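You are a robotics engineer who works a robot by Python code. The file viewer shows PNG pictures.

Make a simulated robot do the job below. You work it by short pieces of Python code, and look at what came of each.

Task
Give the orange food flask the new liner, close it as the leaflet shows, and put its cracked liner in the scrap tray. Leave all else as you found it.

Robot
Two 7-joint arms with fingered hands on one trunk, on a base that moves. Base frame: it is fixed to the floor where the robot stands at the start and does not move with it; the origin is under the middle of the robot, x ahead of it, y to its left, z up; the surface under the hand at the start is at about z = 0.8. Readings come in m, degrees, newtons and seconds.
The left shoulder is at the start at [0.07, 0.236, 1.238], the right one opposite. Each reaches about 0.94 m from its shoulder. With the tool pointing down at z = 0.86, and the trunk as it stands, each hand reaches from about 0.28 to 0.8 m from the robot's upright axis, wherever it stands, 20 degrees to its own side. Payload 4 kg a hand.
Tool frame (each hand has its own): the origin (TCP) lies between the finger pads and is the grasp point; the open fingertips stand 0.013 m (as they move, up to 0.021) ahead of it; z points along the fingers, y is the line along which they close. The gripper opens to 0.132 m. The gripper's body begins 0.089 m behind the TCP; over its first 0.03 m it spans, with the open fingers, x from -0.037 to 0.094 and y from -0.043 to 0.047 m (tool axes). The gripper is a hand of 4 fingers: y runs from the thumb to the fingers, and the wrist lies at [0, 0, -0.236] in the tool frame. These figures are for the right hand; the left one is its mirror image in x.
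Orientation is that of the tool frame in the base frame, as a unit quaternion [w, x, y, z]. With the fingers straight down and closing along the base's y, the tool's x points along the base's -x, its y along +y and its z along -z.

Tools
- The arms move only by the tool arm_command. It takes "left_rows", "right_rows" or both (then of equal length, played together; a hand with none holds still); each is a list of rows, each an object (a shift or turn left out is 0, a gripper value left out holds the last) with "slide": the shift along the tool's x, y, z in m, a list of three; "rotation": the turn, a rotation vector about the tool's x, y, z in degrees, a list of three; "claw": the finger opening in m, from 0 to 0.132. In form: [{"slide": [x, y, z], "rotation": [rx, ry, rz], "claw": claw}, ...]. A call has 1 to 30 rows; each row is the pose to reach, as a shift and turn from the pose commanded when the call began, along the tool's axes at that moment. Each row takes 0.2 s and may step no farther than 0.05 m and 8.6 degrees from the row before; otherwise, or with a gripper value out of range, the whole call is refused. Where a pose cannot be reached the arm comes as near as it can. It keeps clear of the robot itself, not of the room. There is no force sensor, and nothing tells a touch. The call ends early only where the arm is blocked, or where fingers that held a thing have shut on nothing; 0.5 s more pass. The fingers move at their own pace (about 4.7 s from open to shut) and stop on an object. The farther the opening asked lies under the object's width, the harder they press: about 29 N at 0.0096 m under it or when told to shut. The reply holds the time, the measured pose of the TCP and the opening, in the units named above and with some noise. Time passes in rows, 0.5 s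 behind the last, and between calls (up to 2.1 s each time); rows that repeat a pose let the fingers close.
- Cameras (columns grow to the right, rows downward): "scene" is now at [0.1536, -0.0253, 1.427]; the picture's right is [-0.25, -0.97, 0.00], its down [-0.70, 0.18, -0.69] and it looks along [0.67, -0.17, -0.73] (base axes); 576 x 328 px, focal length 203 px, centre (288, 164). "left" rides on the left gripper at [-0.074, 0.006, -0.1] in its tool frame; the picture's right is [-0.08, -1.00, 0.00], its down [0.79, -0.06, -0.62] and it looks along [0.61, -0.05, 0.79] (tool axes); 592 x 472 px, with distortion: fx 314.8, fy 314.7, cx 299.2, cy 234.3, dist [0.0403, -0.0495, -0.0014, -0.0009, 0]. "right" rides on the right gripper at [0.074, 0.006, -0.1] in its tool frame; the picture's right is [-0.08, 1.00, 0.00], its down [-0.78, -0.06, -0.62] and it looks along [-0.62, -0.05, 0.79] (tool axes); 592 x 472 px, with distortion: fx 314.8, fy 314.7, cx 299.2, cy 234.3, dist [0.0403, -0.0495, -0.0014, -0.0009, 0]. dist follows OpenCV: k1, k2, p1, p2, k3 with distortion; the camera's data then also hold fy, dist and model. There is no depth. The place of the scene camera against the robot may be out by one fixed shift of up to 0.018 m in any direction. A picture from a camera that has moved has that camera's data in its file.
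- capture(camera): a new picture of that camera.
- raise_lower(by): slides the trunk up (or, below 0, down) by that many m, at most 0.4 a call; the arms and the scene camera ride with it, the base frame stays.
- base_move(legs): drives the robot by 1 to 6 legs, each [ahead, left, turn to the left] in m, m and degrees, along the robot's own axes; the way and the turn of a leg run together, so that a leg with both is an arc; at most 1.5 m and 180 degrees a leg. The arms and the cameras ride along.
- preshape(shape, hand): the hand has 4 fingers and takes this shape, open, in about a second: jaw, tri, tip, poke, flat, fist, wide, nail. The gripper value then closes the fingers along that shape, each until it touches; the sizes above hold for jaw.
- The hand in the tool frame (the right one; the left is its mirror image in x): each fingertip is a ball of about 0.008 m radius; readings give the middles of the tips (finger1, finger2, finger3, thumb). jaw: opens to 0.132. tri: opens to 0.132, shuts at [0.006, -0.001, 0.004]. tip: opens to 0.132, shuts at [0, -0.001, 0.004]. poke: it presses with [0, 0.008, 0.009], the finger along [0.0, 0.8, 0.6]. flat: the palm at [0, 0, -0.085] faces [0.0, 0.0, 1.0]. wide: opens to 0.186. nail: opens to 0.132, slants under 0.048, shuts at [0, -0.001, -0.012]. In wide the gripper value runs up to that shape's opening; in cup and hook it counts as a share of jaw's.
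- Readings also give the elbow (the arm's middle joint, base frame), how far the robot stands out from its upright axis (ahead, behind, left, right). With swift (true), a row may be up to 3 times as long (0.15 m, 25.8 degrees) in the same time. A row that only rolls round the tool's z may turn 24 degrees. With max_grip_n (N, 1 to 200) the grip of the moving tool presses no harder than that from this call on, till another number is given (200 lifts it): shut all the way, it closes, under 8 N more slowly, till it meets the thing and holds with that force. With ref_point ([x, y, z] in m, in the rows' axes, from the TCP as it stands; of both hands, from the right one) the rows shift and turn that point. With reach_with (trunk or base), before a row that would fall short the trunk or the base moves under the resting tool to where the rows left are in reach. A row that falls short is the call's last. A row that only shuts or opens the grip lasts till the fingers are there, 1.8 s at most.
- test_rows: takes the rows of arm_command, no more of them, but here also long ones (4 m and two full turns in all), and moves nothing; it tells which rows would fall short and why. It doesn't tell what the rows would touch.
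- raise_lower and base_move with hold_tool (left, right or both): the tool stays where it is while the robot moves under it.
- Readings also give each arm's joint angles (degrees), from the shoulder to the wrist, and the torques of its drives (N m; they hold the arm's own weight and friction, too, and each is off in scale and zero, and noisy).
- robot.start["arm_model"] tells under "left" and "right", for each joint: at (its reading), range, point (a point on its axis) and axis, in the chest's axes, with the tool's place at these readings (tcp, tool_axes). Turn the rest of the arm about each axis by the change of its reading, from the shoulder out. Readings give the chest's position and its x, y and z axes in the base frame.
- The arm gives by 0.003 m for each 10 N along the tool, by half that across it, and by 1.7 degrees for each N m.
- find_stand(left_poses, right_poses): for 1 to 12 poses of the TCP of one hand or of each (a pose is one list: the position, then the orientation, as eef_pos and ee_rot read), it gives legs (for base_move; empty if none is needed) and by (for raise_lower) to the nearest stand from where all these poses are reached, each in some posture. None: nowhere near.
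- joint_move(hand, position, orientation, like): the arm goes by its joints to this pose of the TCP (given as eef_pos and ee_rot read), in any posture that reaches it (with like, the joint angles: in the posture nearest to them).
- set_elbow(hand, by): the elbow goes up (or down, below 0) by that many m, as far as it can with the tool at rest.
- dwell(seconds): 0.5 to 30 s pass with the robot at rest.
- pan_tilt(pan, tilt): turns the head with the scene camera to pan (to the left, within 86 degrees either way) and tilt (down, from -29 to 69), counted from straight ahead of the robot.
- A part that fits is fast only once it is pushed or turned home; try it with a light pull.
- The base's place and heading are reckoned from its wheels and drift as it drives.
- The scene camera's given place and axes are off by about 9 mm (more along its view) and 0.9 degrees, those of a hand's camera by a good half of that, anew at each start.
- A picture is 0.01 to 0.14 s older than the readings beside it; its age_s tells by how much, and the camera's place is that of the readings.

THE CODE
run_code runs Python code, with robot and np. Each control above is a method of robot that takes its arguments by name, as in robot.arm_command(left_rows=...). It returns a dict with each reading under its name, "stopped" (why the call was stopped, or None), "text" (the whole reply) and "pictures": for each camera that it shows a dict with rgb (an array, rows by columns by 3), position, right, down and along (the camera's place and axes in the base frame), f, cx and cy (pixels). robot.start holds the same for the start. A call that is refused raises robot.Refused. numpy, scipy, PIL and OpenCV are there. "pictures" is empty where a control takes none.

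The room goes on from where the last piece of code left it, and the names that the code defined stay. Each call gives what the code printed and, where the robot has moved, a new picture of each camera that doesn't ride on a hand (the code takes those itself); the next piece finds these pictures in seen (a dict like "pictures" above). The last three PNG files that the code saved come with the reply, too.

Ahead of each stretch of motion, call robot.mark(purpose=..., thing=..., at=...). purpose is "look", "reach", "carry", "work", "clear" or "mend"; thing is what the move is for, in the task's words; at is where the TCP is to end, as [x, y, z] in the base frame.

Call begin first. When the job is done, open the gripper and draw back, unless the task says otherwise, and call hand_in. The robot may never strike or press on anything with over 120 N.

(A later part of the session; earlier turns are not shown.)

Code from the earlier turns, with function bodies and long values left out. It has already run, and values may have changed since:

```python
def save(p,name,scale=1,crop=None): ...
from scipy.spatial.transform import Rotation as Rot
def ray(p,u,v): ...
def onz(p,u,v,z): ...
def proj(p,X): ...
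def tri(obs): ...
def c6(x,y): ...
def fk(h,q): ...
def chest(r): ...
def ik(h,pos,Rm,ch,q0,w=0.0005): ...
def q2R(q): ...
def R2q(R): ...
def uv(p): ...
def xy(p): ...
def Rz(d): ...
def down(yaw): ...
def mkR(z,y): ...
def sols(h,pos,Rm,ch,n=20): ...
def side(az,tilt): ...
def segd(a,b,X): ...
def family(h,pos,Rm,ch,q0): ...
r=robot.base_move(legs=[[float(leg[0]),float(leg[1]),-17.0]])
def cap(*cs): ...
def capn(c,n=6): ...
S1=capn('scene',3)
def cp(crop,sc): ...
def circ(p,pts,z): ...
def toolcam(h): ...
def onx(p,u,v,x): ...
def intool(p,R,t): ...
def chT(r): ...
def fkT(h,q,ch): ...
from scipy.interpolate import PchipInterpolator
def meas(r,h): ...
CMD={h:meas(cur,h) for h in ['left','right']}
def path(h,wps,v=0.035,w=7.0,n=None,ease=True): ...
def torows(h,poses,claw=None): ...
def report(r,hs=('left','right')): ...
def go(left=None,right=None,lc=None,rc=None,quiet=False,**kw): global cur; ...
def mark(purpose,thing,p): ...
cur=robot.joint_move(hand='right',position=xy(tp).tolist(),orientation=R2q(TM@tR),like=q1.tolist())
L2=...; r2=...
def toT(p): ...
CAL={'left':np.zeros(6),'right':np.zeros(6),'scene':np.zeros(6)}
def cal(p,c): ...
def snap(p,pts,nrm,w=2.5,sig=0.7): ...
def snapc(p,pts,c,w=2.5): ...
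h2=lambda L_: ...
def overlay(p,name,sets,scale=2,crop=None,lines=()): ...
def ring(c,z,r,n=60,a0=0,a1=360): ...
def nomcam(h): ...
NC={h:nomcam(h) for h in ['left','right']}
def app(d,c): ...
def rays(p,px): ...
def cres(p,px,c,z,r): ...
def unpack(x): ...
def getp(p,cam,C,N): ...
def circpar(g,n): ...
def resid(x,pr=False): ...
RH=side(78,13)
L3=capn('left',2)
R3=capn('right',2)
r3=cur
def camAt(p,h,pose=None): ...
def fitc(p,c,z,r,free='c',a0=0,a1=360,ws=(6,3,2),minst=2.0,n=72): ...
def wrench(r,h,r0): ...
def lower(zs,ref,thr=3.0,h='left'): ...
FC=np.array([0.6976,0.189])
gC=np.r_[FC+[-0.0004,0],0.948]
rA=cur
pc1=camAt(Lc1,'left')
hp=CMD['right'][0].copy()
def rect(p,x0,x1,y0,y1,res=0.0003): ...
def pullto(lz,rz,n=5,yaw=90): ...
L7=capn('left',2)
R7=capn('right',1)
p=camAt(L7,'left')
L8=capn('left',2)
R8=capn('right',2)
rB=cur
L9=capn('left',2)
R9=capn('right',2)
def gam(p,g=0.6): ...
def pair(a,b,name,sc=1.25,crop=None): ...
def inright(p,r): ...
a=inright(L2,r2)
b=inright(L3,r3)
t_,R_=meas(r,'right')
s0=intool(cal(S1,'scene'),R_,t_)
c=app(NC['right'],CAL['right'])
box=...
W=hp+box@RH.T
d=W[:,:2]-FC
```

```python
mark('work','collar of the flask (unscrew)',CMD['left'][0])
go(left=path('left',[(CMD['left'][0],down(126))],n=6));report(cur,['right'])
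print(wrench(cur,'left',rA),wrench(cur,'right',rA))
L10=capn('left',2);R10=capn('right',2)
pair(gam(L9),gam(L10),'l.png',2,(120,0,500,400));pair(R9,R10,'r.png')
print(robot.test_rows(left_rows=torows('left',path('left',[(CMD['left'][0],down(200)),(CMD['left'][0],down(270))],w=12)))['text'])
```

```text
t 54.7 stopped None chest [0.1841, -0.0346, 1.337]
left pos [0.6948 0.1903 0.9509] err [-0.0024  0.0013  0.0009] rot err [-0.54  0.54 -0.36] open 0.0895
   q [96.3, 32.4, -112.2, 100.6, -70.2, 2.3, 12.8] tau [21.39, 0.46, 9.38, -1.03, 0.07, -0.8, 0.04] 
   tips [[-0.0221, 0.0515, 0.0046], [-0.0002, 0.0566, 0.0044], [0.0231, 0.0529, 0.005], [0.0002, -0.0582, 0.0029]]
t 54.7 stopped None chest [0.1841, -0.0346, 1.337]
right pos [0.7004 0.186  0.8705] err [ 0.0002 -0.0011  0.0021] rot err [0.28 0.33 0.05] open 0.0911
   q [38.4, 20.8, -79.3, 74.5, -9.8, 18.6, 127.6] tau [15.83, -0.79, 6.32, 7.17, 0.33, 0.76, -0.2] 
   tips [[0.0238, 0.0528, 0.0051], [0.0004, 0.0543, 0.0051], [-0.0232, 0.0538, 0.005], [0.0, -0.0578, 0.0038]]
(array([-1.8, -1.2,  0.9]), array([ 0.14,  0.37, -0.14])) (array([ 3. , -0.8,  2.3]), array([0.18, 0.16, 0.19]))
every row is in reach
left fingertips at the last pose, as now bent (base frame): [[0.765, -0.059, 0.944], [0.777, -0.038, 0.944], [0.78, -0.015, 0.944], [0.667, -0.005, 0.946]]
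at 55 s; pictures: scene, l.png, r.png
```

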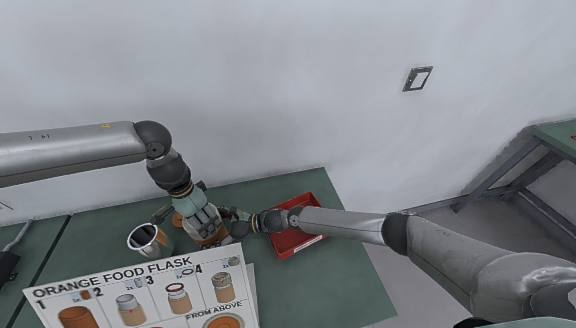

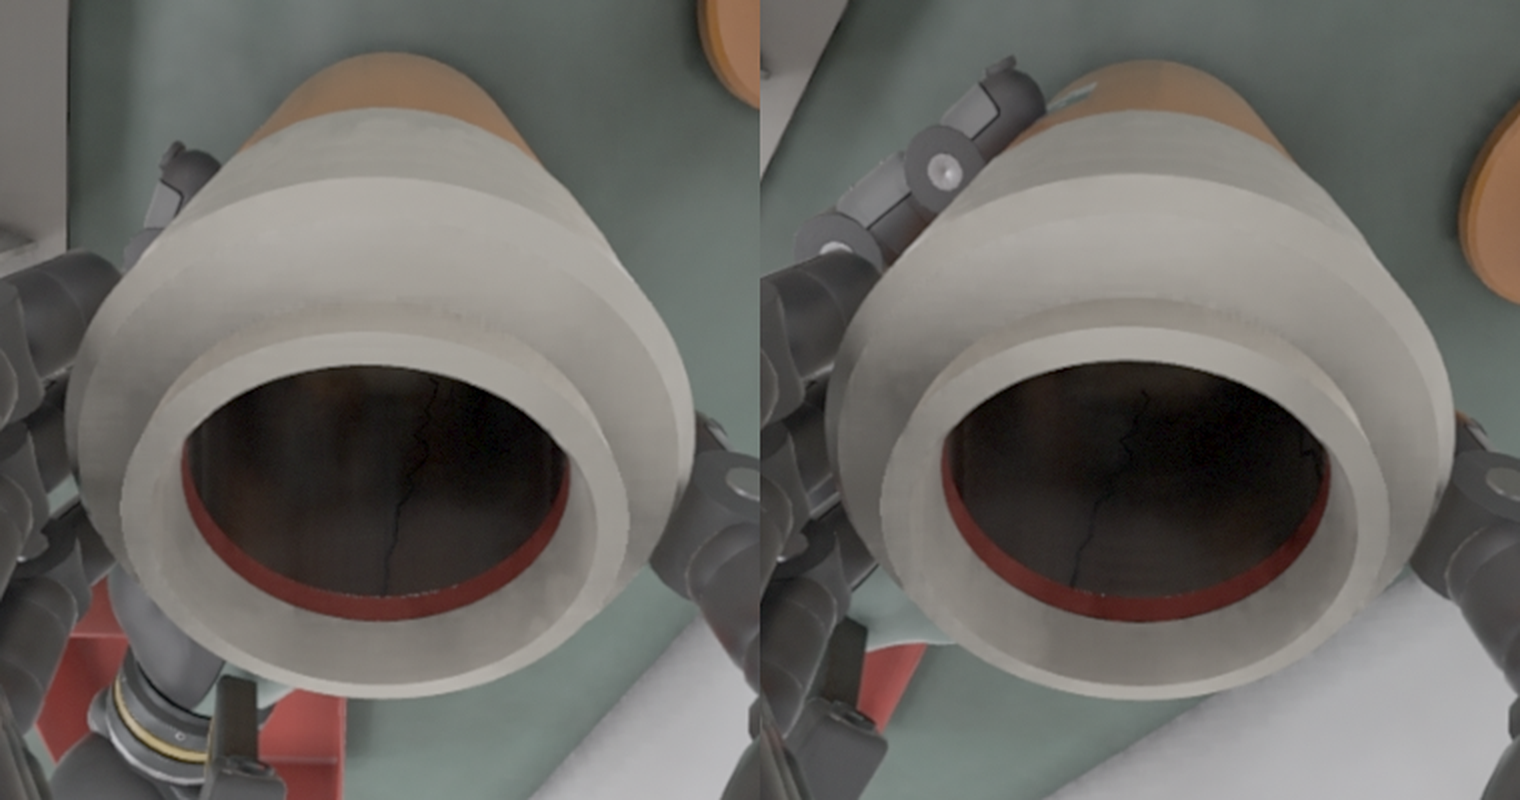

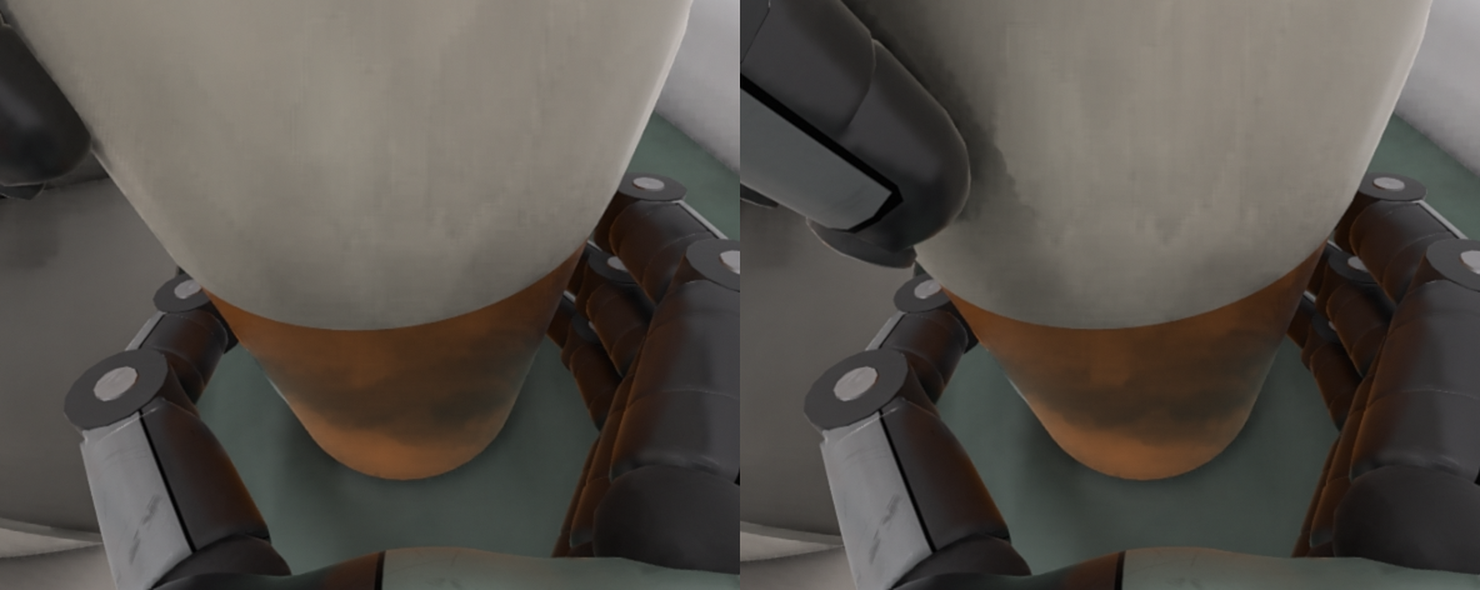

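```python
def camM(p,h,r=None):
    r=r or cur; t,R=meas(r,h); return camAt(p,h,(t,R))
for nm,pic,rr in [('R3',R3,r3),('R10',R10,cur)]:
    p=camM(pic,'right',rr);sets=[]
    for n,z,rad in [('colbot',.9123,.0511),('sh',.804,.051)]:
        f,px=fitc(p,FC,z,rad,'cz',222,298,ws=(12,5,2));print(nm,n,f,len(px));sets.append(px)
overlay(p,'r.png',sets+[proj(p,ring(f[:2],z,.0511)) for z in (.9123,.93,.95,.962)],2)
for nm,pic,rr in [('L8',L8,rB),('L10',L10,cur)]:
    p=camM(pic,'left',rr);sets=[]
    a=90 if nm=='L8' else 126
    for n,z,rad,fr,a0,a1 in [('neckin',.978,.0333,'cz',0,360),('sh',.804,.0508,'c',a-35,a+35)]:
        f,px=fitc(p,FC,z,rad,fr,a0,a1,ws=(10,5,2));print(nm,n,f,len(px));sets.append(px)
overlay(p,'l.png',sets,2)
p=pc1;print('before',fitc(p,FC,.978,.0333,'cz')[0],fitc(p,FC,.804,.0508,'c',55,125)[0])
```

```text
R3 colbot [0.6974 0.1872 0.9129 0.0511] 72
R3 sh [0.6979 0.1882 0.8046 0.051 ] 72
R10 colbot [0.6966 0.1866 0.9139 0.0511] 72
R10 sh [0.7008 0.1886 0.8054 0.051 ] 72
L8 neckin [0.6969 0.1882 0.9791 0.0333] 48
L8 sh [0.7028 0.1908 0.804  0.0508] 72
L10 neckin [0.6942 0.1896 0.9792 0.0333] 53
L10 sh [0.6997 0.1912 0.804  0.0508] 72
before [0.6972 0.1889 0.9787 0.0333] [0.6988 0.1887 0.804  0.0508]
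at 55 s; pictures: r.png, l.png
```

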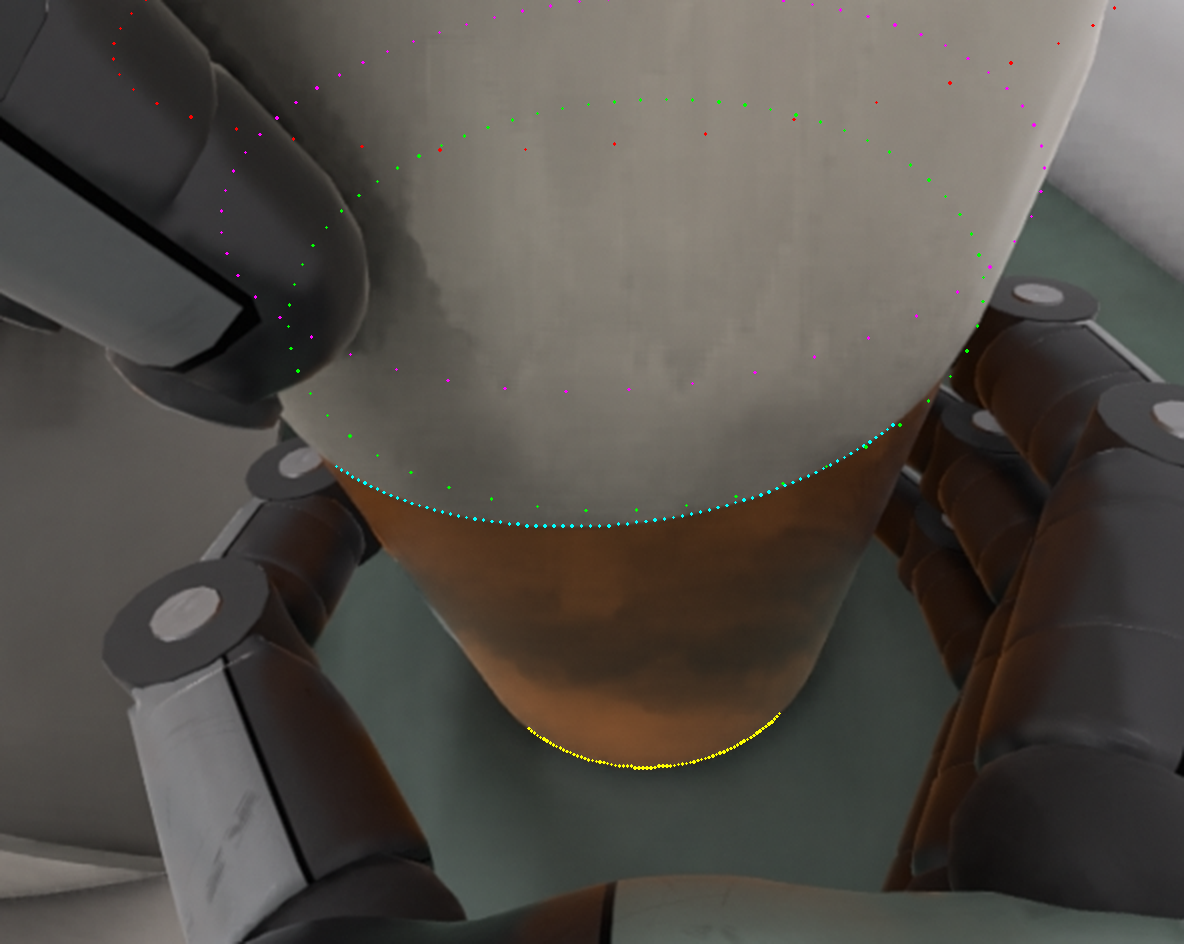

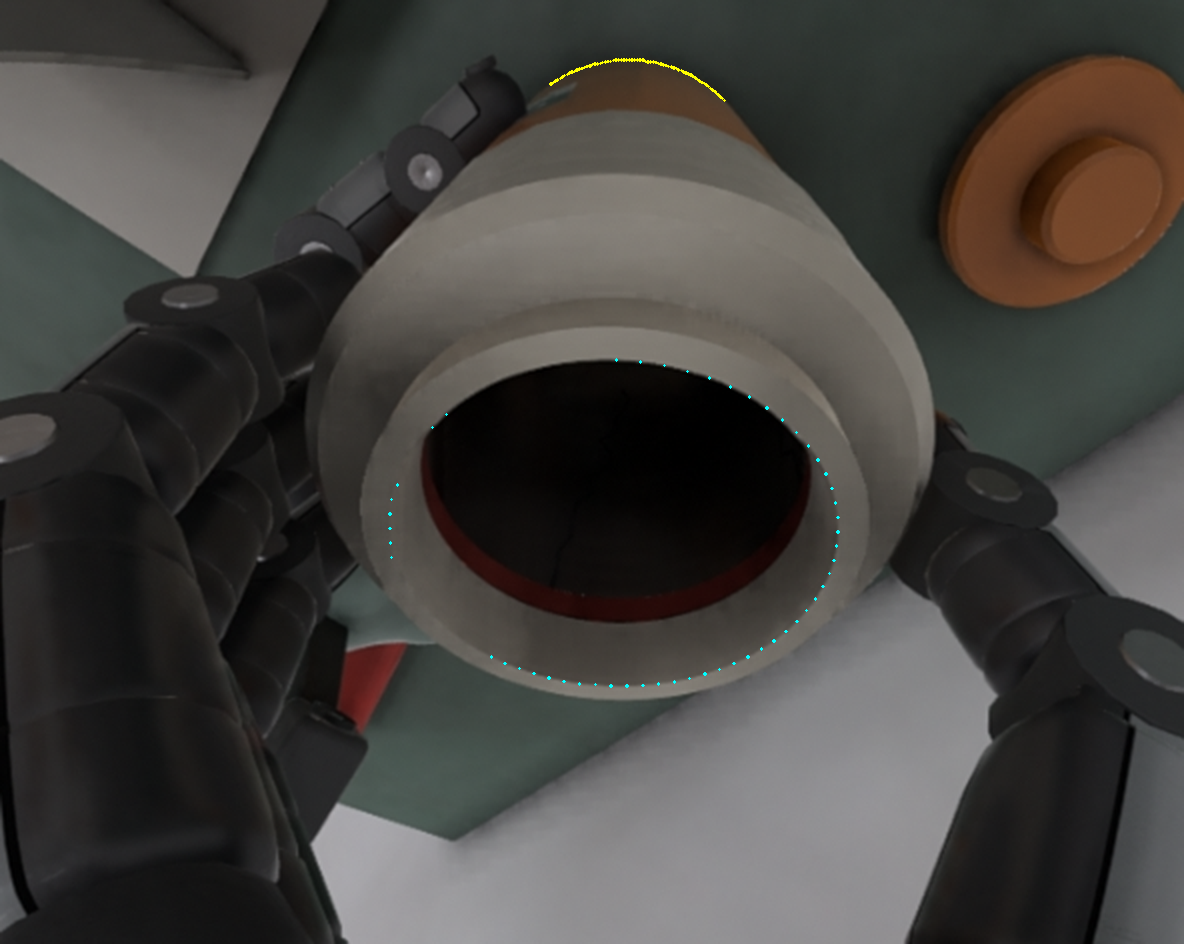

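```python
cL=app(NC['left'],CAL['left'])
for a in [(190,295),(15,438)]: print('f1',onx(cL,a[0]/2,a[1]/2,-0.033))
for a in [(994,484),(1158,668)]: print('th',onx(cL,a[0]/2,a[1]/2,-0.011))
p=camAt(L10,'left')
for a in [(298,697),(367,740)]:
    for z in (0.974,0.977):
        W=onz(p,a[0]/2,a[1]/2,z);d=W[:2]-CMD['left'][0][:2];print(W,np.linalg.norm(d),np.degrees(np.arctan2(d[1],d[0]))%360)
print(cur['text'])
```

```text
f1 [-0.033   0.0579 -0.0184]
f1 [-0.033   0.0576 -0.0502]
th [-0.011  -0.0579 -0.019 ]
th [-0.011  -0.061  -0.0527]
[0.6774 0.115  0.974 ] 0.07659073776214138 255.03100853406826
[0.6763 0.1202 0.977 ] 0.0719088150065304 253.08267587420897
[0.6955 0.1092 0.974 ] 0.07983479670708997 268.8045664025555
[0.6936 0.1146 0.977 ] 0.07446526121123885 267.2580989564351
clock: 54.7
left_eef_pos: [0.7201, -0.0212, 0.9509]
left_ee_rot: [0.006, 0.812, -0.583, -0.003]
left_opening: 0.0895
left_shape: jaw
left_fingertips: [[-0.0221, 0.0515, 0.0046], [-0.0002, 0.0566, 0.0044], [0.0231, 0.0529, 0.005], [0.0002, -0.0582, 0.0029]]
left_joint angles: [96.3, 32.4, -112.2, 100.6, -70.2, 2.3, 12.8]
left_joint torques: [21.39, 0.46, 9.38, -1.03, 0.07, -0.8, 0.04]
left_elbow: [0.6559, 0.24, 1.3621]
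right_eef_pos: [0.7242, -0.0269, 0.8705]
right_ee_rot: [-0.319, 0.674, 0.395, 0.536]
right_opening: 0.0911
right_shape: jaw
right_fingertips: [[0.0238, 0.0528, 0.0051], [0.0004, 0.0543, 0.0051], [-0.0232, 0.0538, 0.005], [0.0, -0.0578, 0.0038]]
right_joint angles: [38.4, 20.8, -79.3, 74.5, -9.8, 18.6, 127.6]
right_joint torques: [15.83, -0.79, 6.32, 7.17, 0.33, 0.76, -0.2]
right_elbow: [0.3574, -0.4309, 1.0786]
left joints allow a turn about the tool's z of: [190.0, -160.0]
trunk travel left (down, up): [-0.818, 0.122]
robot x, y, heading: [0.1799, -0.0328, -16.6]
stands out: [0.589, 0.288, 0.476, 0.407]
chest position: [0.1841, -0.0346, 1.337]
chest axes: [[0.9579, -0.287, -0.0035], [0.287, 0.9579, -0.0003], [0.0035, -0.0007, 1.0]]
head pan, tilt: [-14.2, 46.4]
at 55 s; pictures: none, as the robot has not moved
```

```python
def colrise(pic):
    p=camAt(pic,'right',(hp,RH))
    im=np.array(pic['rgb'],float); col=im[:,295:305].mean(1); o=(col[:,0]-col[:,2])/(col.sum(1)+1)
    idx=np.where(o>0.18)[0]
    if not len(idx): return None
    i=idx[0]; y=i-1+(0.18-o[i-1])/(o[i]-o[i-1]) if i>0 else 0
    oo,d=ray(p,300,y); c=np.array([0.6976,0.1877]); a=d[:2]@d[:2]; b=2*d[:2]@(oo[:2]-c); cc=(oo[:2]-c)@(oo[:2]-c)-0.0511**2
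    t=(-b-np.sqrt(b*b-4*a*cc))/2/a
    return round(float(y),1),round(float(oo[2]+t*d[2]),4),int(idx[-1])
print([colrise(x) for x in (R3,R8,R9,R10)])
def turn(y0,y1,pos,step=13):
    n=int(np.ceil(abs(y1-y0)/step))+1; s=np.arange(1,n+1)/n; s=0.6*s+0.4*(3*s*s-2*s**3); p0=CMD['left'][0]
    return [(p0+(np.array(pos)-p0)*x,down(y0+(y1-y0)*x)) for x in s]
AX=np.array([0.6968,0.1892])
mark('work','collar of the flask (unscrew)',np.r_[AX,0.958])
for y0,y1,z in [(126,200,0.956),(200,272,0.958)]:
    go(left=turn(y0,y1,np.r_[AX,z]))
    F=wrench(cur,'left',rA);print(F,wrench(cur,'right',rA))
    L11=capn('left',2);R11=capn('right',2);print(colrise(R11))
    if cur['stopped'] or np.abs(F[0]).max()>12 or abs(F[1][2])>0.6: break
save(gam(L11),'l.png',1.5);save(R11,'r.png',1.5)
```

```text
[(264.4, 0.9131, 456), (264.8, 0.9129, 462), (263.6, 0.9134, 461), (262.7, 0.9137, 461)]
t 56.6 stopped None chest [0.1849, -0.0338, 1.3395]
left pos [0.6959 0.1903 0.9517] err [-0.0009  0.0011 -0.0043] rot err [-1.19 -0.4   0.09] open 0.0895
   q [95.5, 33.5, -111.0, 101.8, -70.3, 0.7, 87.4] tau [25.01, 0.54, 10.27, -1.04, -1.29, -0.44, 0.08] 
   tips [[-0.0221, 0.0515, 0.0046], [-0.0002, 0.0566, 0.0044], [0.0231, 0.0529, 0.005], [0.0002, -0.0582, 0.0029]]
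(array([ 0.6, -3.1, -9.1]), array([-0.37,  0.15, -0.18])) (array([1.2, 2.1, 3.7]), array([ 0.27,  0.36, -0.21]))
(263.4, 0.9134, 458)
t 58.5 stopped None chest [0.1858, -0.0335, 1.3364]
left pos [0.6972 0.1908 0.9545] err [ 0.0004  0.0016 -0.0035] rot err [-0.29 -1.2   0.3 ] open 0.0895
   q [96.0, 33.4, -110.8, 102.5, -71.1, -0.2, 160.4] tau [24.88, -0.69, 11.43, -0.76, -0.39, 0.82, -0.04] 
   tips [[-0.0221, 0.0515, 0.0046], [-0.0002, 0.0566, 0.0044], [0.0231, 0.0522, 0.0054], [0.0002, -0.0582, 0.0029]]
(array([  0.9,  -0.3, -10.7]), array([ 0.07, -0.65, -0.06])) (array([-0.3,  0.4,  5.8]), array([ 0.31,  0.79, -0.07]))
(247.5, 0.919, 464)
at 58 s; pictures: scene, l.png, r.png
```

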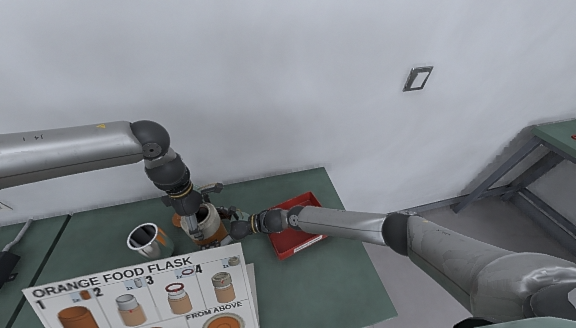

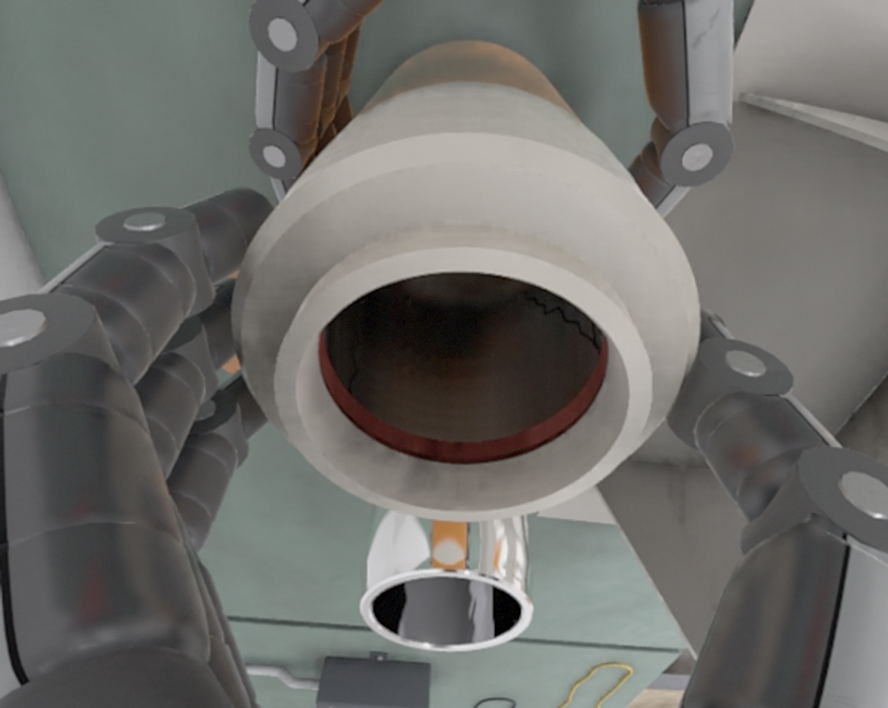

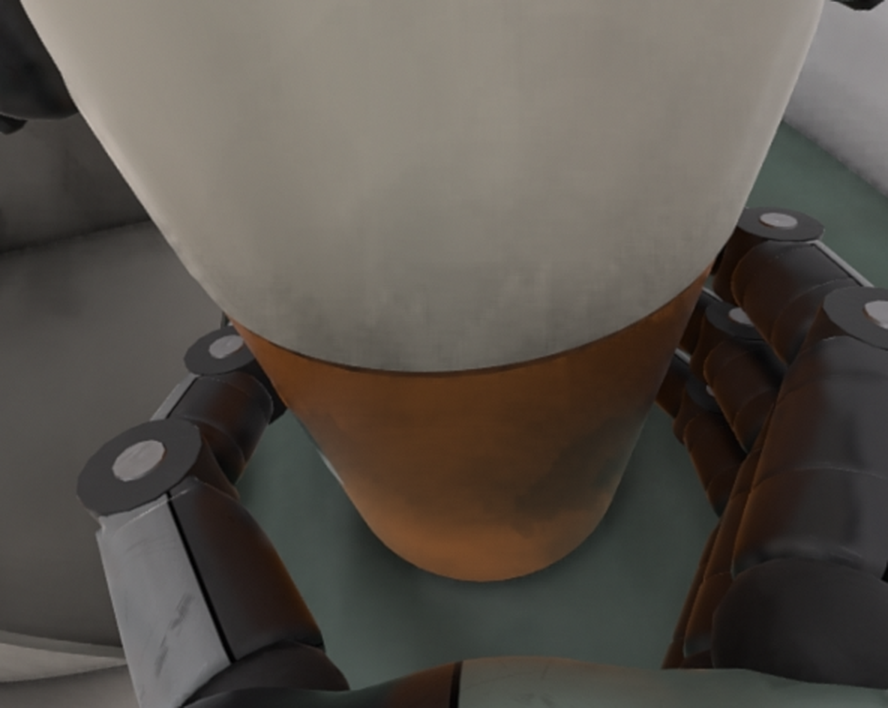

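```python
mark('reach','collar of the flask (grip anew to unscrew further)',np.r_[AX,0.951])
go(left=path('left',[(np.r_[AX,0.9535],None)],n=2),quiet=True)
go(left=[CMD['left']],lc=0.120,quiet=True)
def helix(keys,n):
    """keys: list of (s,pos,yaw)"""
    t=np.array([k[0] for k in keys]);f=PchipInterpolator(t,np.array([np.r_[k[1],k[2]] for k in keys]))
    return [(f(s)[:3],down(f(s)[3])) for s in np.arange(1,n+1)/n]
p0=CMD['left'][0]
pl_=helix([(0,p0,272),(0.5,np.r_[AX,0.985],264),(1,np.r_[AX,1.005],250)],4)
pl_+=[(np.r_[AX,1.005],down(y)) for y in list(np.linspace(236,-16,13))+[-30]]
go(left=pl_)
L12=capn('left',2);R12=capn('right',2);print(colrise(R12))
p=camAt(R12,'right',(hp,RH))
for n,z,rad in [('colbot',.9143,.0511),('sh',.804,.051)]:
    f,px=fitc(p,FC,z,rad,'cz',222,298,ws=(12,5,2));print(n,f,len(px))
p=camAt(L12,'left');sets=[]
for n,z,rad,fr,a0,a1 in [('neckin',.980,.0333,'cz',0,360),('col',.965,.0514,'cz',0,360),('sh',.804,.0508,'c',-30-28,-30+28)]:
    f,px=fitc(p,FC,z,rad,fr,a0,a1,ws=(8,4,2));print(n,f,len(px));sets.append(px)
overlay(p,'l.png',sets,2);save(R12,'r.png',1.5)
```

```text
t 64.7 stopped None chest [0.1847, -0.034, 1.3386]
left pos [0.6965 0.1895 1.0044] err [-0.0003  0.0003 -0.0006] rot err [-0.1   0.13 -0.03] open 0.1192
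   q [113.4, 28.4, -127.1, 105.9, -60.2, 13.1, -136.1] tau [21.26, -1.5, 8.14, -2.43, 0.06, 0.06, -0.04] 
   tips [[-0.0232, 0.0679, 0.0047], [0.0007, 0.0689, 0.0051], [0.0228, 0.0678, 0.0041], [0.0002, -0.0699, 0.0024]]
(253.3, 0.917, 457)
colbot [0.696  0.1885 0.9166 0.0511] 72
sh [0.7004 0.1884 0.807  0.051 ] 72
neckin [0.696  0.1889 0.9797 0.0333] 71
col [0.6966 0.1889 0.9653 0.0514] 69
sh [0.6992 0.1885 0.804  0.0508] 64
at 65 s; pictures: scene, l.png, r.png
```

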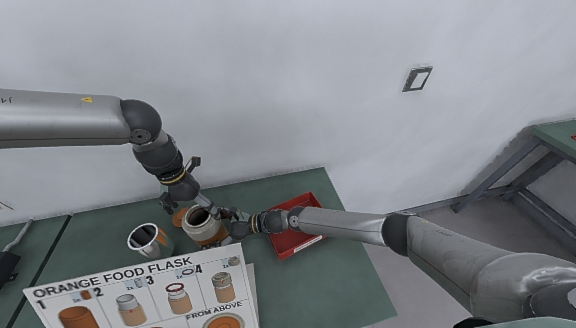

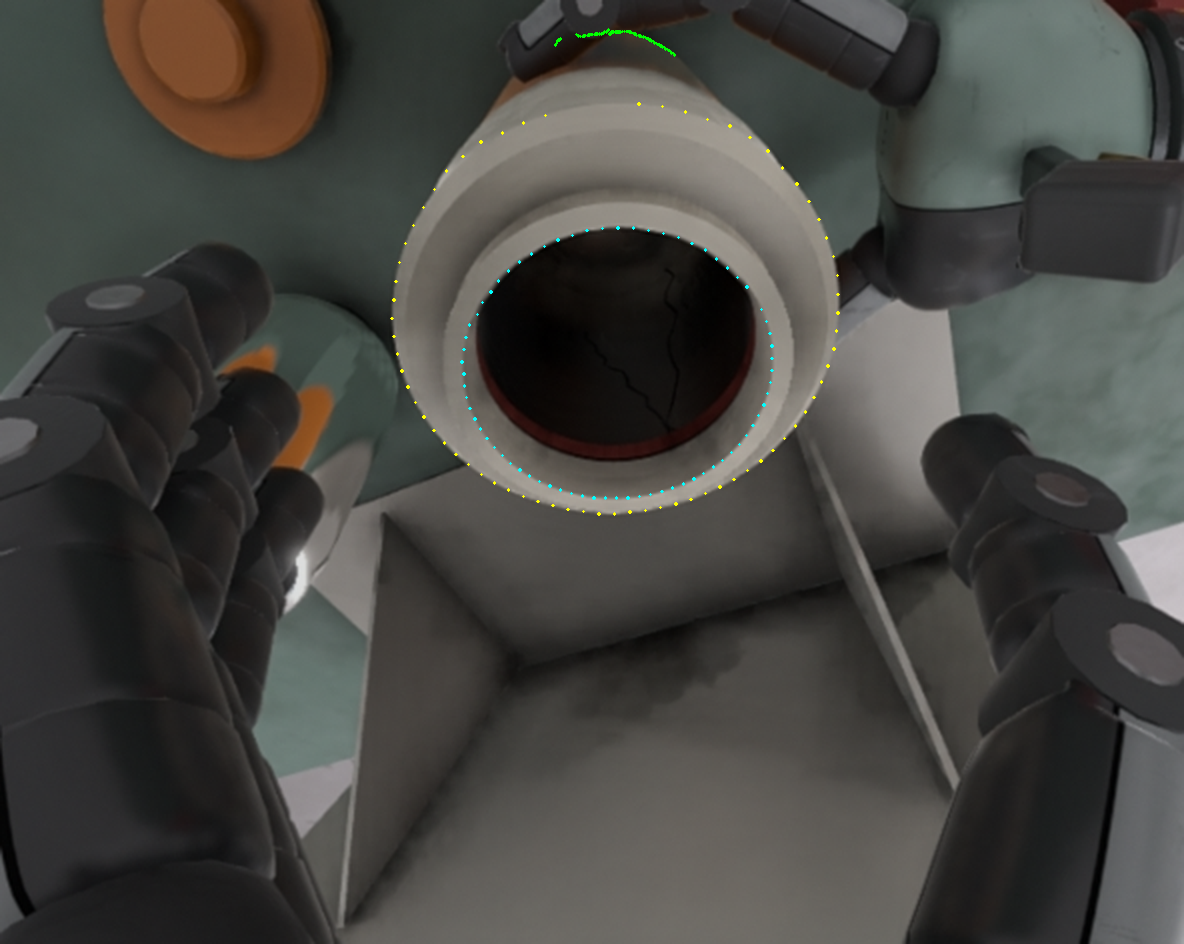

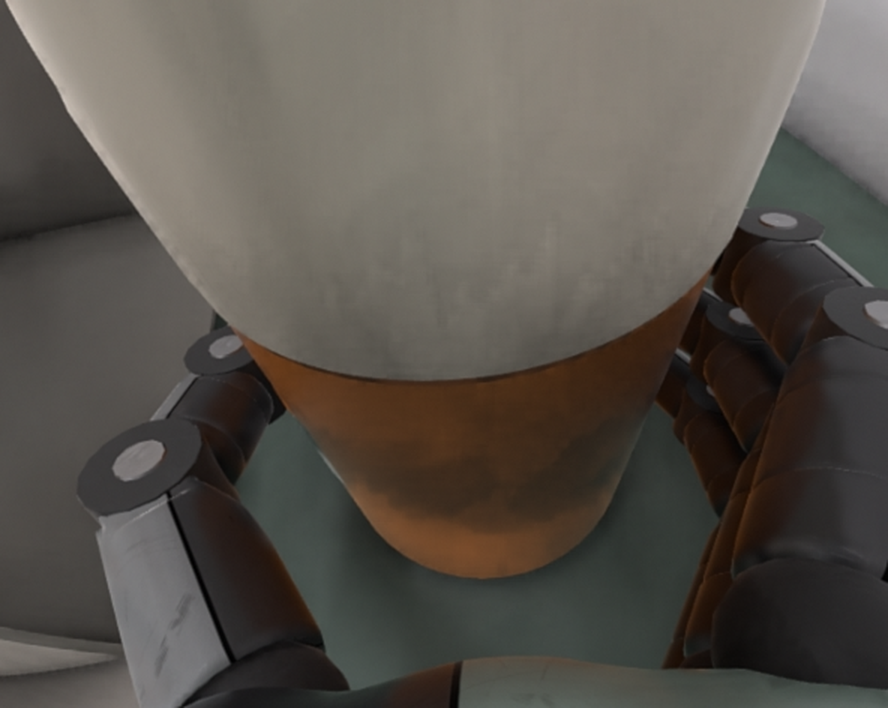

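```python
mark('mend','orange food flask (let it stand flat, hold it again)',hp)
go(right=[CMD['right']],rc=0.108,quiet=True)
go(right=[CMD['right']],rc=0.0,max_grip_n=25)
hp=CMD['right'][0].copy()
L12=capn('left',2);R12=capn('right',2);print(colrise(R12))
p=camAt(R12,'right',(hp,RH))
for n,z,rad in [('colbot',.9143,.0511),('sh',.804,.051)]:
    f,px=fitc(p,FC,z,rad,'cz',222,298,ws=(12,5,2));print(n,f,len(px))
p=camAt(L12,'left');sets=[]
for n,z,rad,fr,a0,a1 in [('neckin',.980,.0333,'cz',0,360),('col',.965,.0514,'cz',0,360)]:
    f,px=fitc(p,FC+[0.002,0],z,rad,fr,a0,a1,ws=(8,4,2));print(n,f,len(px));sets.append(px)
overlay(p,'l.png',sets,1.5)
```

```text
t 67.5 stopped None chest [0.1847, -0.0339, 1.3386]
right pos [0.6987 0.1866 0.8703] err [-0.0015 -0.0005  0.0019] rot err [ 0.11  0.14 -0.  ] open 0.0937
   q [38.2, 20.8, -79.4, 74.7, -9.6, 18.2, 127.4] tau [18.53, -0.9, 8.27, 6.34, 1.2, 0.82, -0.02] 
   tips [[0.0224, 0.0539, 0.0058], [0.0008, 0.0536, 0.0059], [-0.0229, 0.054, 0.0056], [-0.0005, -0.0568, 0.0038]]
(253.0, 0.9151, 457)
colbot [0.6988 0.1882 0.9142 0.0511] 72
sh [0.6996 0.1887 0.8045 0.051 ] 72
neckin [0.6988 0.1883 0.9794 0.0333] 71
col [0.6987 0.1884 0.9649 0.0514] 72
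at 68 s; pictures: scene, l.png
```

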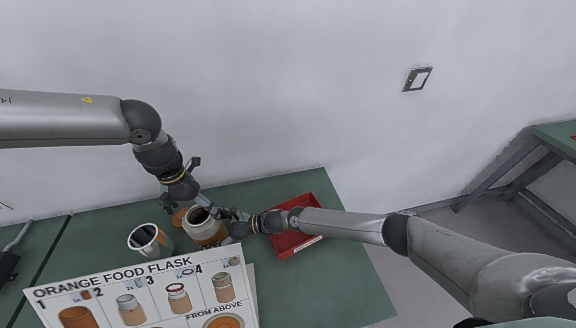

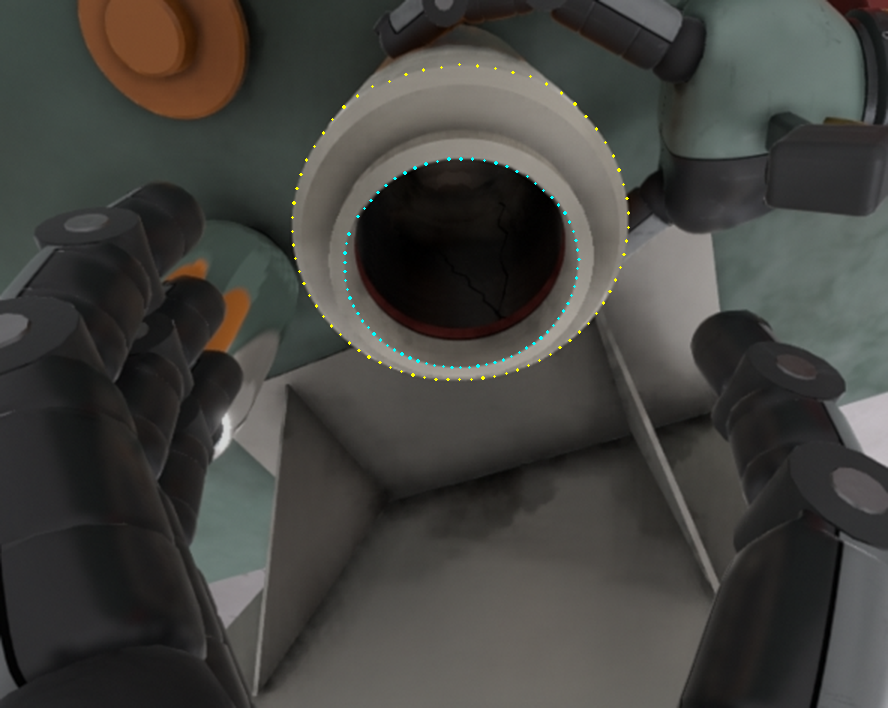

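```python
AX=np.array([0.6985,0.1885])
mark('reach','collar of the flask',np.r_[AX,0.950])
go(left=path('left',[(np.r_[AX,0.995],down(-46)),(np.r_[AX,0.950],down(-50))],n=6));rA=cur
go(left=[CMD['left']],lc=0.0,max_grip_n=22)
print(wrench(cur,'left',rA))
mark('work','collar of the flask (unscrew)',np.r_[AX,0.958])
YAW=-50
for y1 in [90,145,210,270]:
    z=0.9535+0.004*(y1+50)/360
    go(left=turn(YAW,y1,np.r_[AX,z],16));YAW=y1
    F=wrench(cur,'left',rA);print(F,wrench(cur,'right',rA))
    R11=capn('right',1);cr=colrise(R11);print(y1,cr,'expected',0.9151+0.004*(y1+50)/360)
    if cur['stopped'] or np.abs(F[0]).max()>14 or abs(F[1][2])>0.6 or F[0][2]>-3: break
L11=capn('left',2)
save(gam(L11),'l.png',1.5);save(R11,'r.png',1.5)
```

```text
t 69.2 stopped None chest [0.185, -0.034, 1.3386]
left pos [0.6996 0.1885 0.9494] err [ 0.0011 -0.     -0.0006] rot err [0.17 0.19 0.  ] open 0.1192
   q [108.3, 25.5, -131.2, 102.5, -54.6, 9.3, -156.2] tau [21.52, -0.13, 8.15, -1.4, 0.02, -0.03, -0.02] 
   tips [[-0.0232, 0.0679, 0.0047], [0.0007, 0.0689, 0.0051], [0.0228, 0.0678, 0.0041], [0.0002, -0.0699, 0.0024]]
t 71.1 stopped None chest [0.1848, -0.034, 1.3386]
left pos [0.6993 0.1884 0.9495] err [ 0.0008 -0.0001 -0.0005] rot err [0.14 0.08 0.26] open 0.0929
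   q [108.3, 25.5, -131.2, 102.7, -54.6, 9.1, -156.0] tau [21.45, -1.12, 8.16, -1.02, -0.13, 0.01, -0.09] 
   tips [[-0.0233, 0.0522, 0.0055], [0.0002, 0.057, 0.0054], [0.0234, 0.0521, 0.0048], [0.0006, -0.0577, 0.0034]]
(array([ 0.7,  1.1, -0.2]), array([-0.45,  0.06,  0.07]))
t 73.8 stopped None chest [0.1865, -0.0342, 1.3386]
left pos [0.6989 0.1904 0.9509] err [ 0.0004  0.0019 -0.0042] rot err [0.14 0.18 0.01] open 0.0926
   q [96.8, 31.9, -112.9, 100.6, -70.1, 2.1, -22.2] tau [23.94, -1.08, 11.08, -0.7, 0.23, 0.03, -0.02] 
   tips [[-0.0233, 0.0522, 0.0055], [0.0002, 0.057, 0.0054], [0.0234, 0.0521, 0.0048], [0.0006, -0.0577, 0.0034]]
(array([ 1.4,  2.1, -6.8]), array([-0.34,  0.29,  0.  ])) (array([1. , 0.5, 2. ]), array([ 0.13, -0.1 , -0.17]))
90 (251.0, 0.9158, 461) expected 0.9166555555555556
t 75.3 stopped None chest [0.1857, -0.0341, 1.3382]
left pos [0.6992 0.1907 0.9525] err [ 0.0007  0.0022 -0.0032] rot err [-0.13 -0.1   0.2 ] open 0.0926
   q [98.0, 31.9, -114.3, 101.3, -68.8, 2.6, 33.4] tau [24.83, -0.67, 10.66, -1.21, 0.06, -0.08, 0.02] 
   tips [[-0.0233, 0.0522, 0.0055], [0.0002, 0.057, 0.0054], [0.0234, 0.0521, 0.0048], [0.0006, -0.0577, 0.0034]]
(array([ 0.7,  1.1, -7.8]), array([-0.29,  0.18, -0.04])) (array([ 0.9, -0.4,  2.8]), array([ 0.2 , -0.03, -0.12]))
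145 (248.1, 0.9168, 460) expected 0.9172666666666667
t 76.9 stopped None chest [0.1857, -0.0337, 1.3387]
left pos [0.6988 0.1901 0.9541] err [ 0.0003  0.0016 -0.0023] rot err [ 0.    0.   -0.03] open 0.0926
   q [97.4, 31.8, -113.4, 101.0, -69.7, 2.3, 98.0] tau [24.52, 0.67, 11.14, -0.97, -0.1, -0.14, 0.05] 
   tips [[-0.0233, 0.0522, 0.0055], [0.0002, 0.057, 0.0054], [0.0234, 0.0521, 0.0048], [0.0006, -0.0577, 0.0034]]
(array([ 1.6, -0.7, -8.3]), array([ 0.15,  0.43, -0.07])) (array([1.2, 0.3, 4.5]), array([-0.18,  0.16,  0.13]))
210 (244.8, 0.9178, 460) expected 0.917988888888889
t 78.3 stopped None chest [0.1859, -0.0332, 1.3392]
left pos [0.6989 0.1907 0.9538] err [ 0.0004  0.0022 -0.0033] rot err [0.   0.   0.33] open 0.0926
   q [95.3, 32.5, -110.3, 100.6, -71.9, 1.0, 157.4] tau [24.35, -0.63, 11.12, 0.21, -0.12, -0.04, 0.04] 
   tips [[-0.0233, 0.0522, 0.0055], [0.0002, 0.057, 0.0054], [0.0234, 0.0521, 0.0048], [0.0006, -0.0577, 0.0034]]
(array([ 3.7,  1.2, -8.7]), array([-0.34,  0.76, -0.05])) (array([1.4, 2.2, 1.8]), array([0.17, 0.01, 0.11]))
270 (241.3, 0.9189, 464) expected 0.9186555555555556
at 78 s; pictures: scene, l.png, r.png
```

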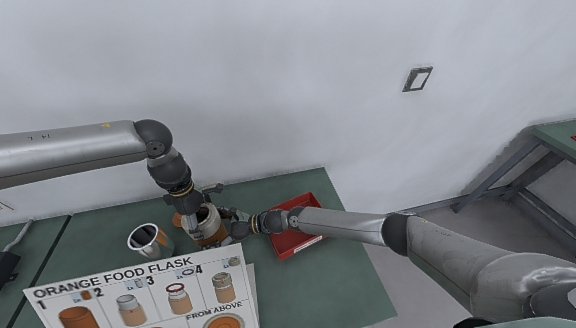

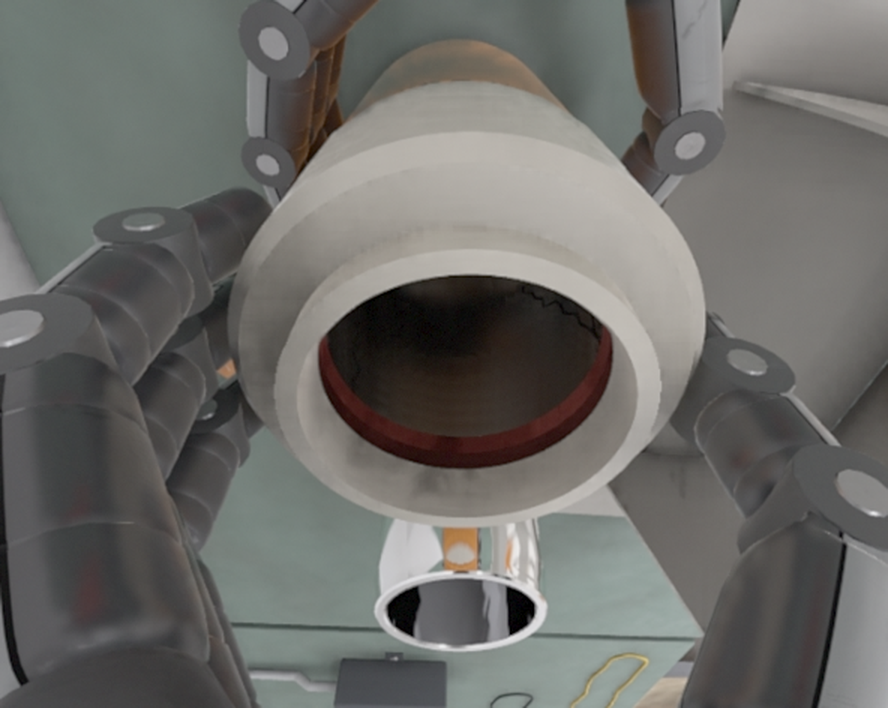

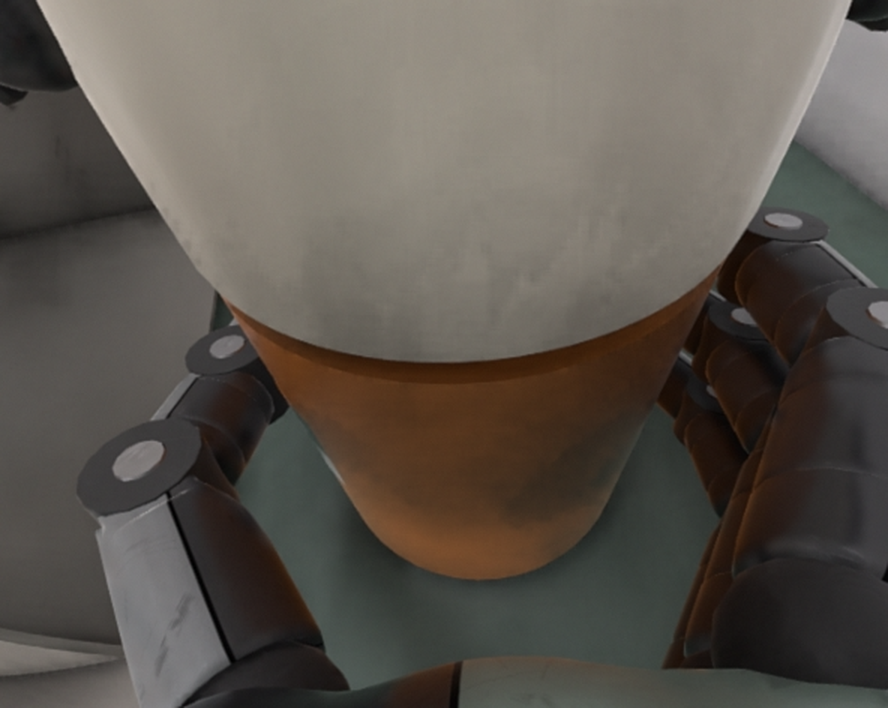

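```python
mark('reach','collar of the flask (grip anew to unscrew further)',np.r_[AX,0.9536])
go(left=[(np.r_[AX,0.9545],down(270))]*4,lc=0.120,quiet=True)
p0=CMD['left'][0]
pl_=helix([(0,p0,270),(0.5,np.r_[AX,0.985],262),(1,np.r_[AX,1.005],246)],4)
pl_+=[(np.r_[AX,1.005],down(y)) for y in np.linspace(228,-22,13)]
pl_+=helix([(0,np.r_[AX,1.005],-22),(0.2,np.r_[AX,1.002],-39),(0.4,np.r_[AX,0.993],-46),(1,np.r_[AX,0.9536],-50)],5)
for i in range(len(pl_)):   # rows that also shift may turn 8.6 degrees only
    a=pl_[i-1] if i else CMD['left']; b=pl_[i]
    print(np.round(np.linalg.norm(a[0]-b[0]),4),round(np.degrees(Rot.from_matrix(a[1].T@b[1]).magnitude()),1),end=' | ')
pl_=[(np.r_[AX,z],down(y)) for z,y in [(0.968,269),(0.985,265),(0.999,258),(1.005,250)]+[(1.005,y) for y in np.linspace(234,-18,13)]+[(1.005,-32),(1.0,-40),(0.988,-46),(0.973,-49),(0.961,-50),(0.9536,-50)]]
print('open',cur['left_opening'])
go(left=pl_);rA=cur
go(left=[CMD['left']],lc=0.0,max_grip_n=22)
mark('work','collar of the flask (unscrew)',np.r_[AX,0.961])
YAW=-50
for y1 in [10,95,180,270]:
    z=0.9571+0.004*(y1+50)/360
    go(left=turn(YAW,y1,np.r_[AX,z],16));YAW=y1
    F=wrench(cur,'left',rA);print(F,wrench(cur,'right',rA))
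    R11=capn('right',1);cr=colrise(R11);print(y1,cr,'expected',0.9187+0.004*(y1+50)/360)
    if cur['stopped'] or np.abs(F[0]).max()>14 or abs(F[1][2])>0.6 or F[0][2]>-3.5: break
L11=capn('left',2)
save(gam(L11),'l.png',1.5);save(R11,'r.png',1.5)
```

```text
0.0167 3.2 | 0.0138 4.8 | 0.0112 6.8 | 0.0088 9.2 | 0.0 18.0 | 0.0 20.8 | 0.0 20.8 | 0.0 20.8 | 0.0 20.8 | 0.0 20.8 | 0.0 20.8 | 0.0 20.8 | 0.0 20.8 | 0.0 20.8 | 0.0 20.8 | 0.0 20.8 | 0.0 20.8 | 0.003 17.0 | 0.009 7.0 | 0.0112 2.2 | 0.0131 1.4 | 0.0151 0.5 | open 0.1156
t 84.6 stopped None chest [0.1855, -0.0335, 1.3387]
left pos [0.6991 0.1907 0.952 ] err [ 0.0006  0.0022 -0.0016] rot err [-0.08  0.14  0.  ] open 0.1208
   q [108.7, 25.7, -131.1, 102.8, -54.7, 9.5, -156.6] tau [21.33, -0.49, 7.98, -0.78, -0.02, -0.08, -0.02] 
   tips [[-0.0231, 0.0692, 0.0048], [-0.0005, 0.0683, 0.0054], [0.0228, 0.0681, 0.0046], [-0.0001, -0.0707, 0.0036]]
t 86.9 stopped None chest [0.1854, -0.0334, 1.3387]
left pos [0.6986 0.1907 0.9518] err [ 0.0001  0.0022 -0.0018] rot err [ 0.11 -0.03  0.  ] open 0.0928
   q [108.7, 25.7, -131.1, 102.9, -54.7, 9.2, -156.3] tau [22.17, -1.22, 8.24, -1.99, -0.11, -0.25, -0.01] 
   tips [[-0.0223, 0.0535, 0.0053], [-0.0005, 0.0573, 0.005], [0.0227, 0.0524, 0.0044], [0.0, -0.058, 0.0039]]
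t 88.4 stopped None chest [0.1849, -0.0325, 1.3374]
left pos [0.6986 0.1903 0.9543] err [ 0.0001  0.0018 -0.0035] rot err [ 0.14 -0.08  0.35] open 0.0921
   q [103.8, 29.4, -122.5, 102.5, -62.5, 5.9, -98.7] tau [24.55, -0.52, 11.42, -0.93, 0.18, 0.09, 0.08] 
   tips [[-0.0231, 0.052, 0.0055], [-0.0005, 0.0573, 0.005], [0.0227, 0.0524, 0.0044], [0.0, -0.058, 0.0039]]
(array([ 0.7,  1.2, -8.8]), array([-0.05,  0.04, -0.1 ])) (array([0.2, 1.4, 2.2]), array([ 0.28, -0.11,  0.07]))
10 (238.4, 0.9198, 458) expected 0.9193666666666667
t 90.2 stopped None chest [0.1857, -0.0333, 1.3386]
left pos [0.6986 0.1895 0.955 ] err [ 0.0001  0.001  -0.0037] rot err [-0.19  0.13 -0.02] open 0.0921
   q [96.2, 32.5, -111.1, 100.9, -71.5, 1.7, -17.6] tau [24.85, -0.6, 11.33, -0.98, -0.02, -0.06, -0.01] 
   tips [[-0.0231, 0.052, 0.0055], [-0.0005, 0.0573, 0.005], [0.0227, 0.0524, 0.0044], [0.0, -0.058, 0.0039]]
(array([ 0.1,  0.5, -9. ]), array([-0.11, -0.02, -0.01])) (array([-0. , -0.1,  3.6]), array([ 0.02, -0.14, -0.05]))
95 (237.7, 0.92, 464) expected 0.9203111111111111
t 92.0 stopped None chest [0.1855, -0.0335, 1.3369]
left pos [0.6992 0.1889 0.9599] err [0.0007 0.0004 0.0002] rot err [0.11 0.02 0.09] open 0.0921
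   q [98.1, 32.0, -113.0, 101.3, -70.3, 2.9, 68.2] tau [21.88, -0.82, 8.97, -1.34, 0.01, -0.35, -0.05] 
   tips [[-0.0231, 0.052, 0.0055], [-0.0005, 0.0573, 0.005], [0.0227, 0.0524, 0.0044], [-0.0002, -0.0586, 0.0041]]
(array([-1.3,  0.6, -1. ]), array([-0.26, -0.07,  0.03])) (array([ 1.2,  0.5, -0.5]), array([ 0.25, -0.04,  0.03]))
180 (215.2, 0.9262, 456) expected 0.9212555555555555
at 92 s; pictures: scene, l.png, r.png
```

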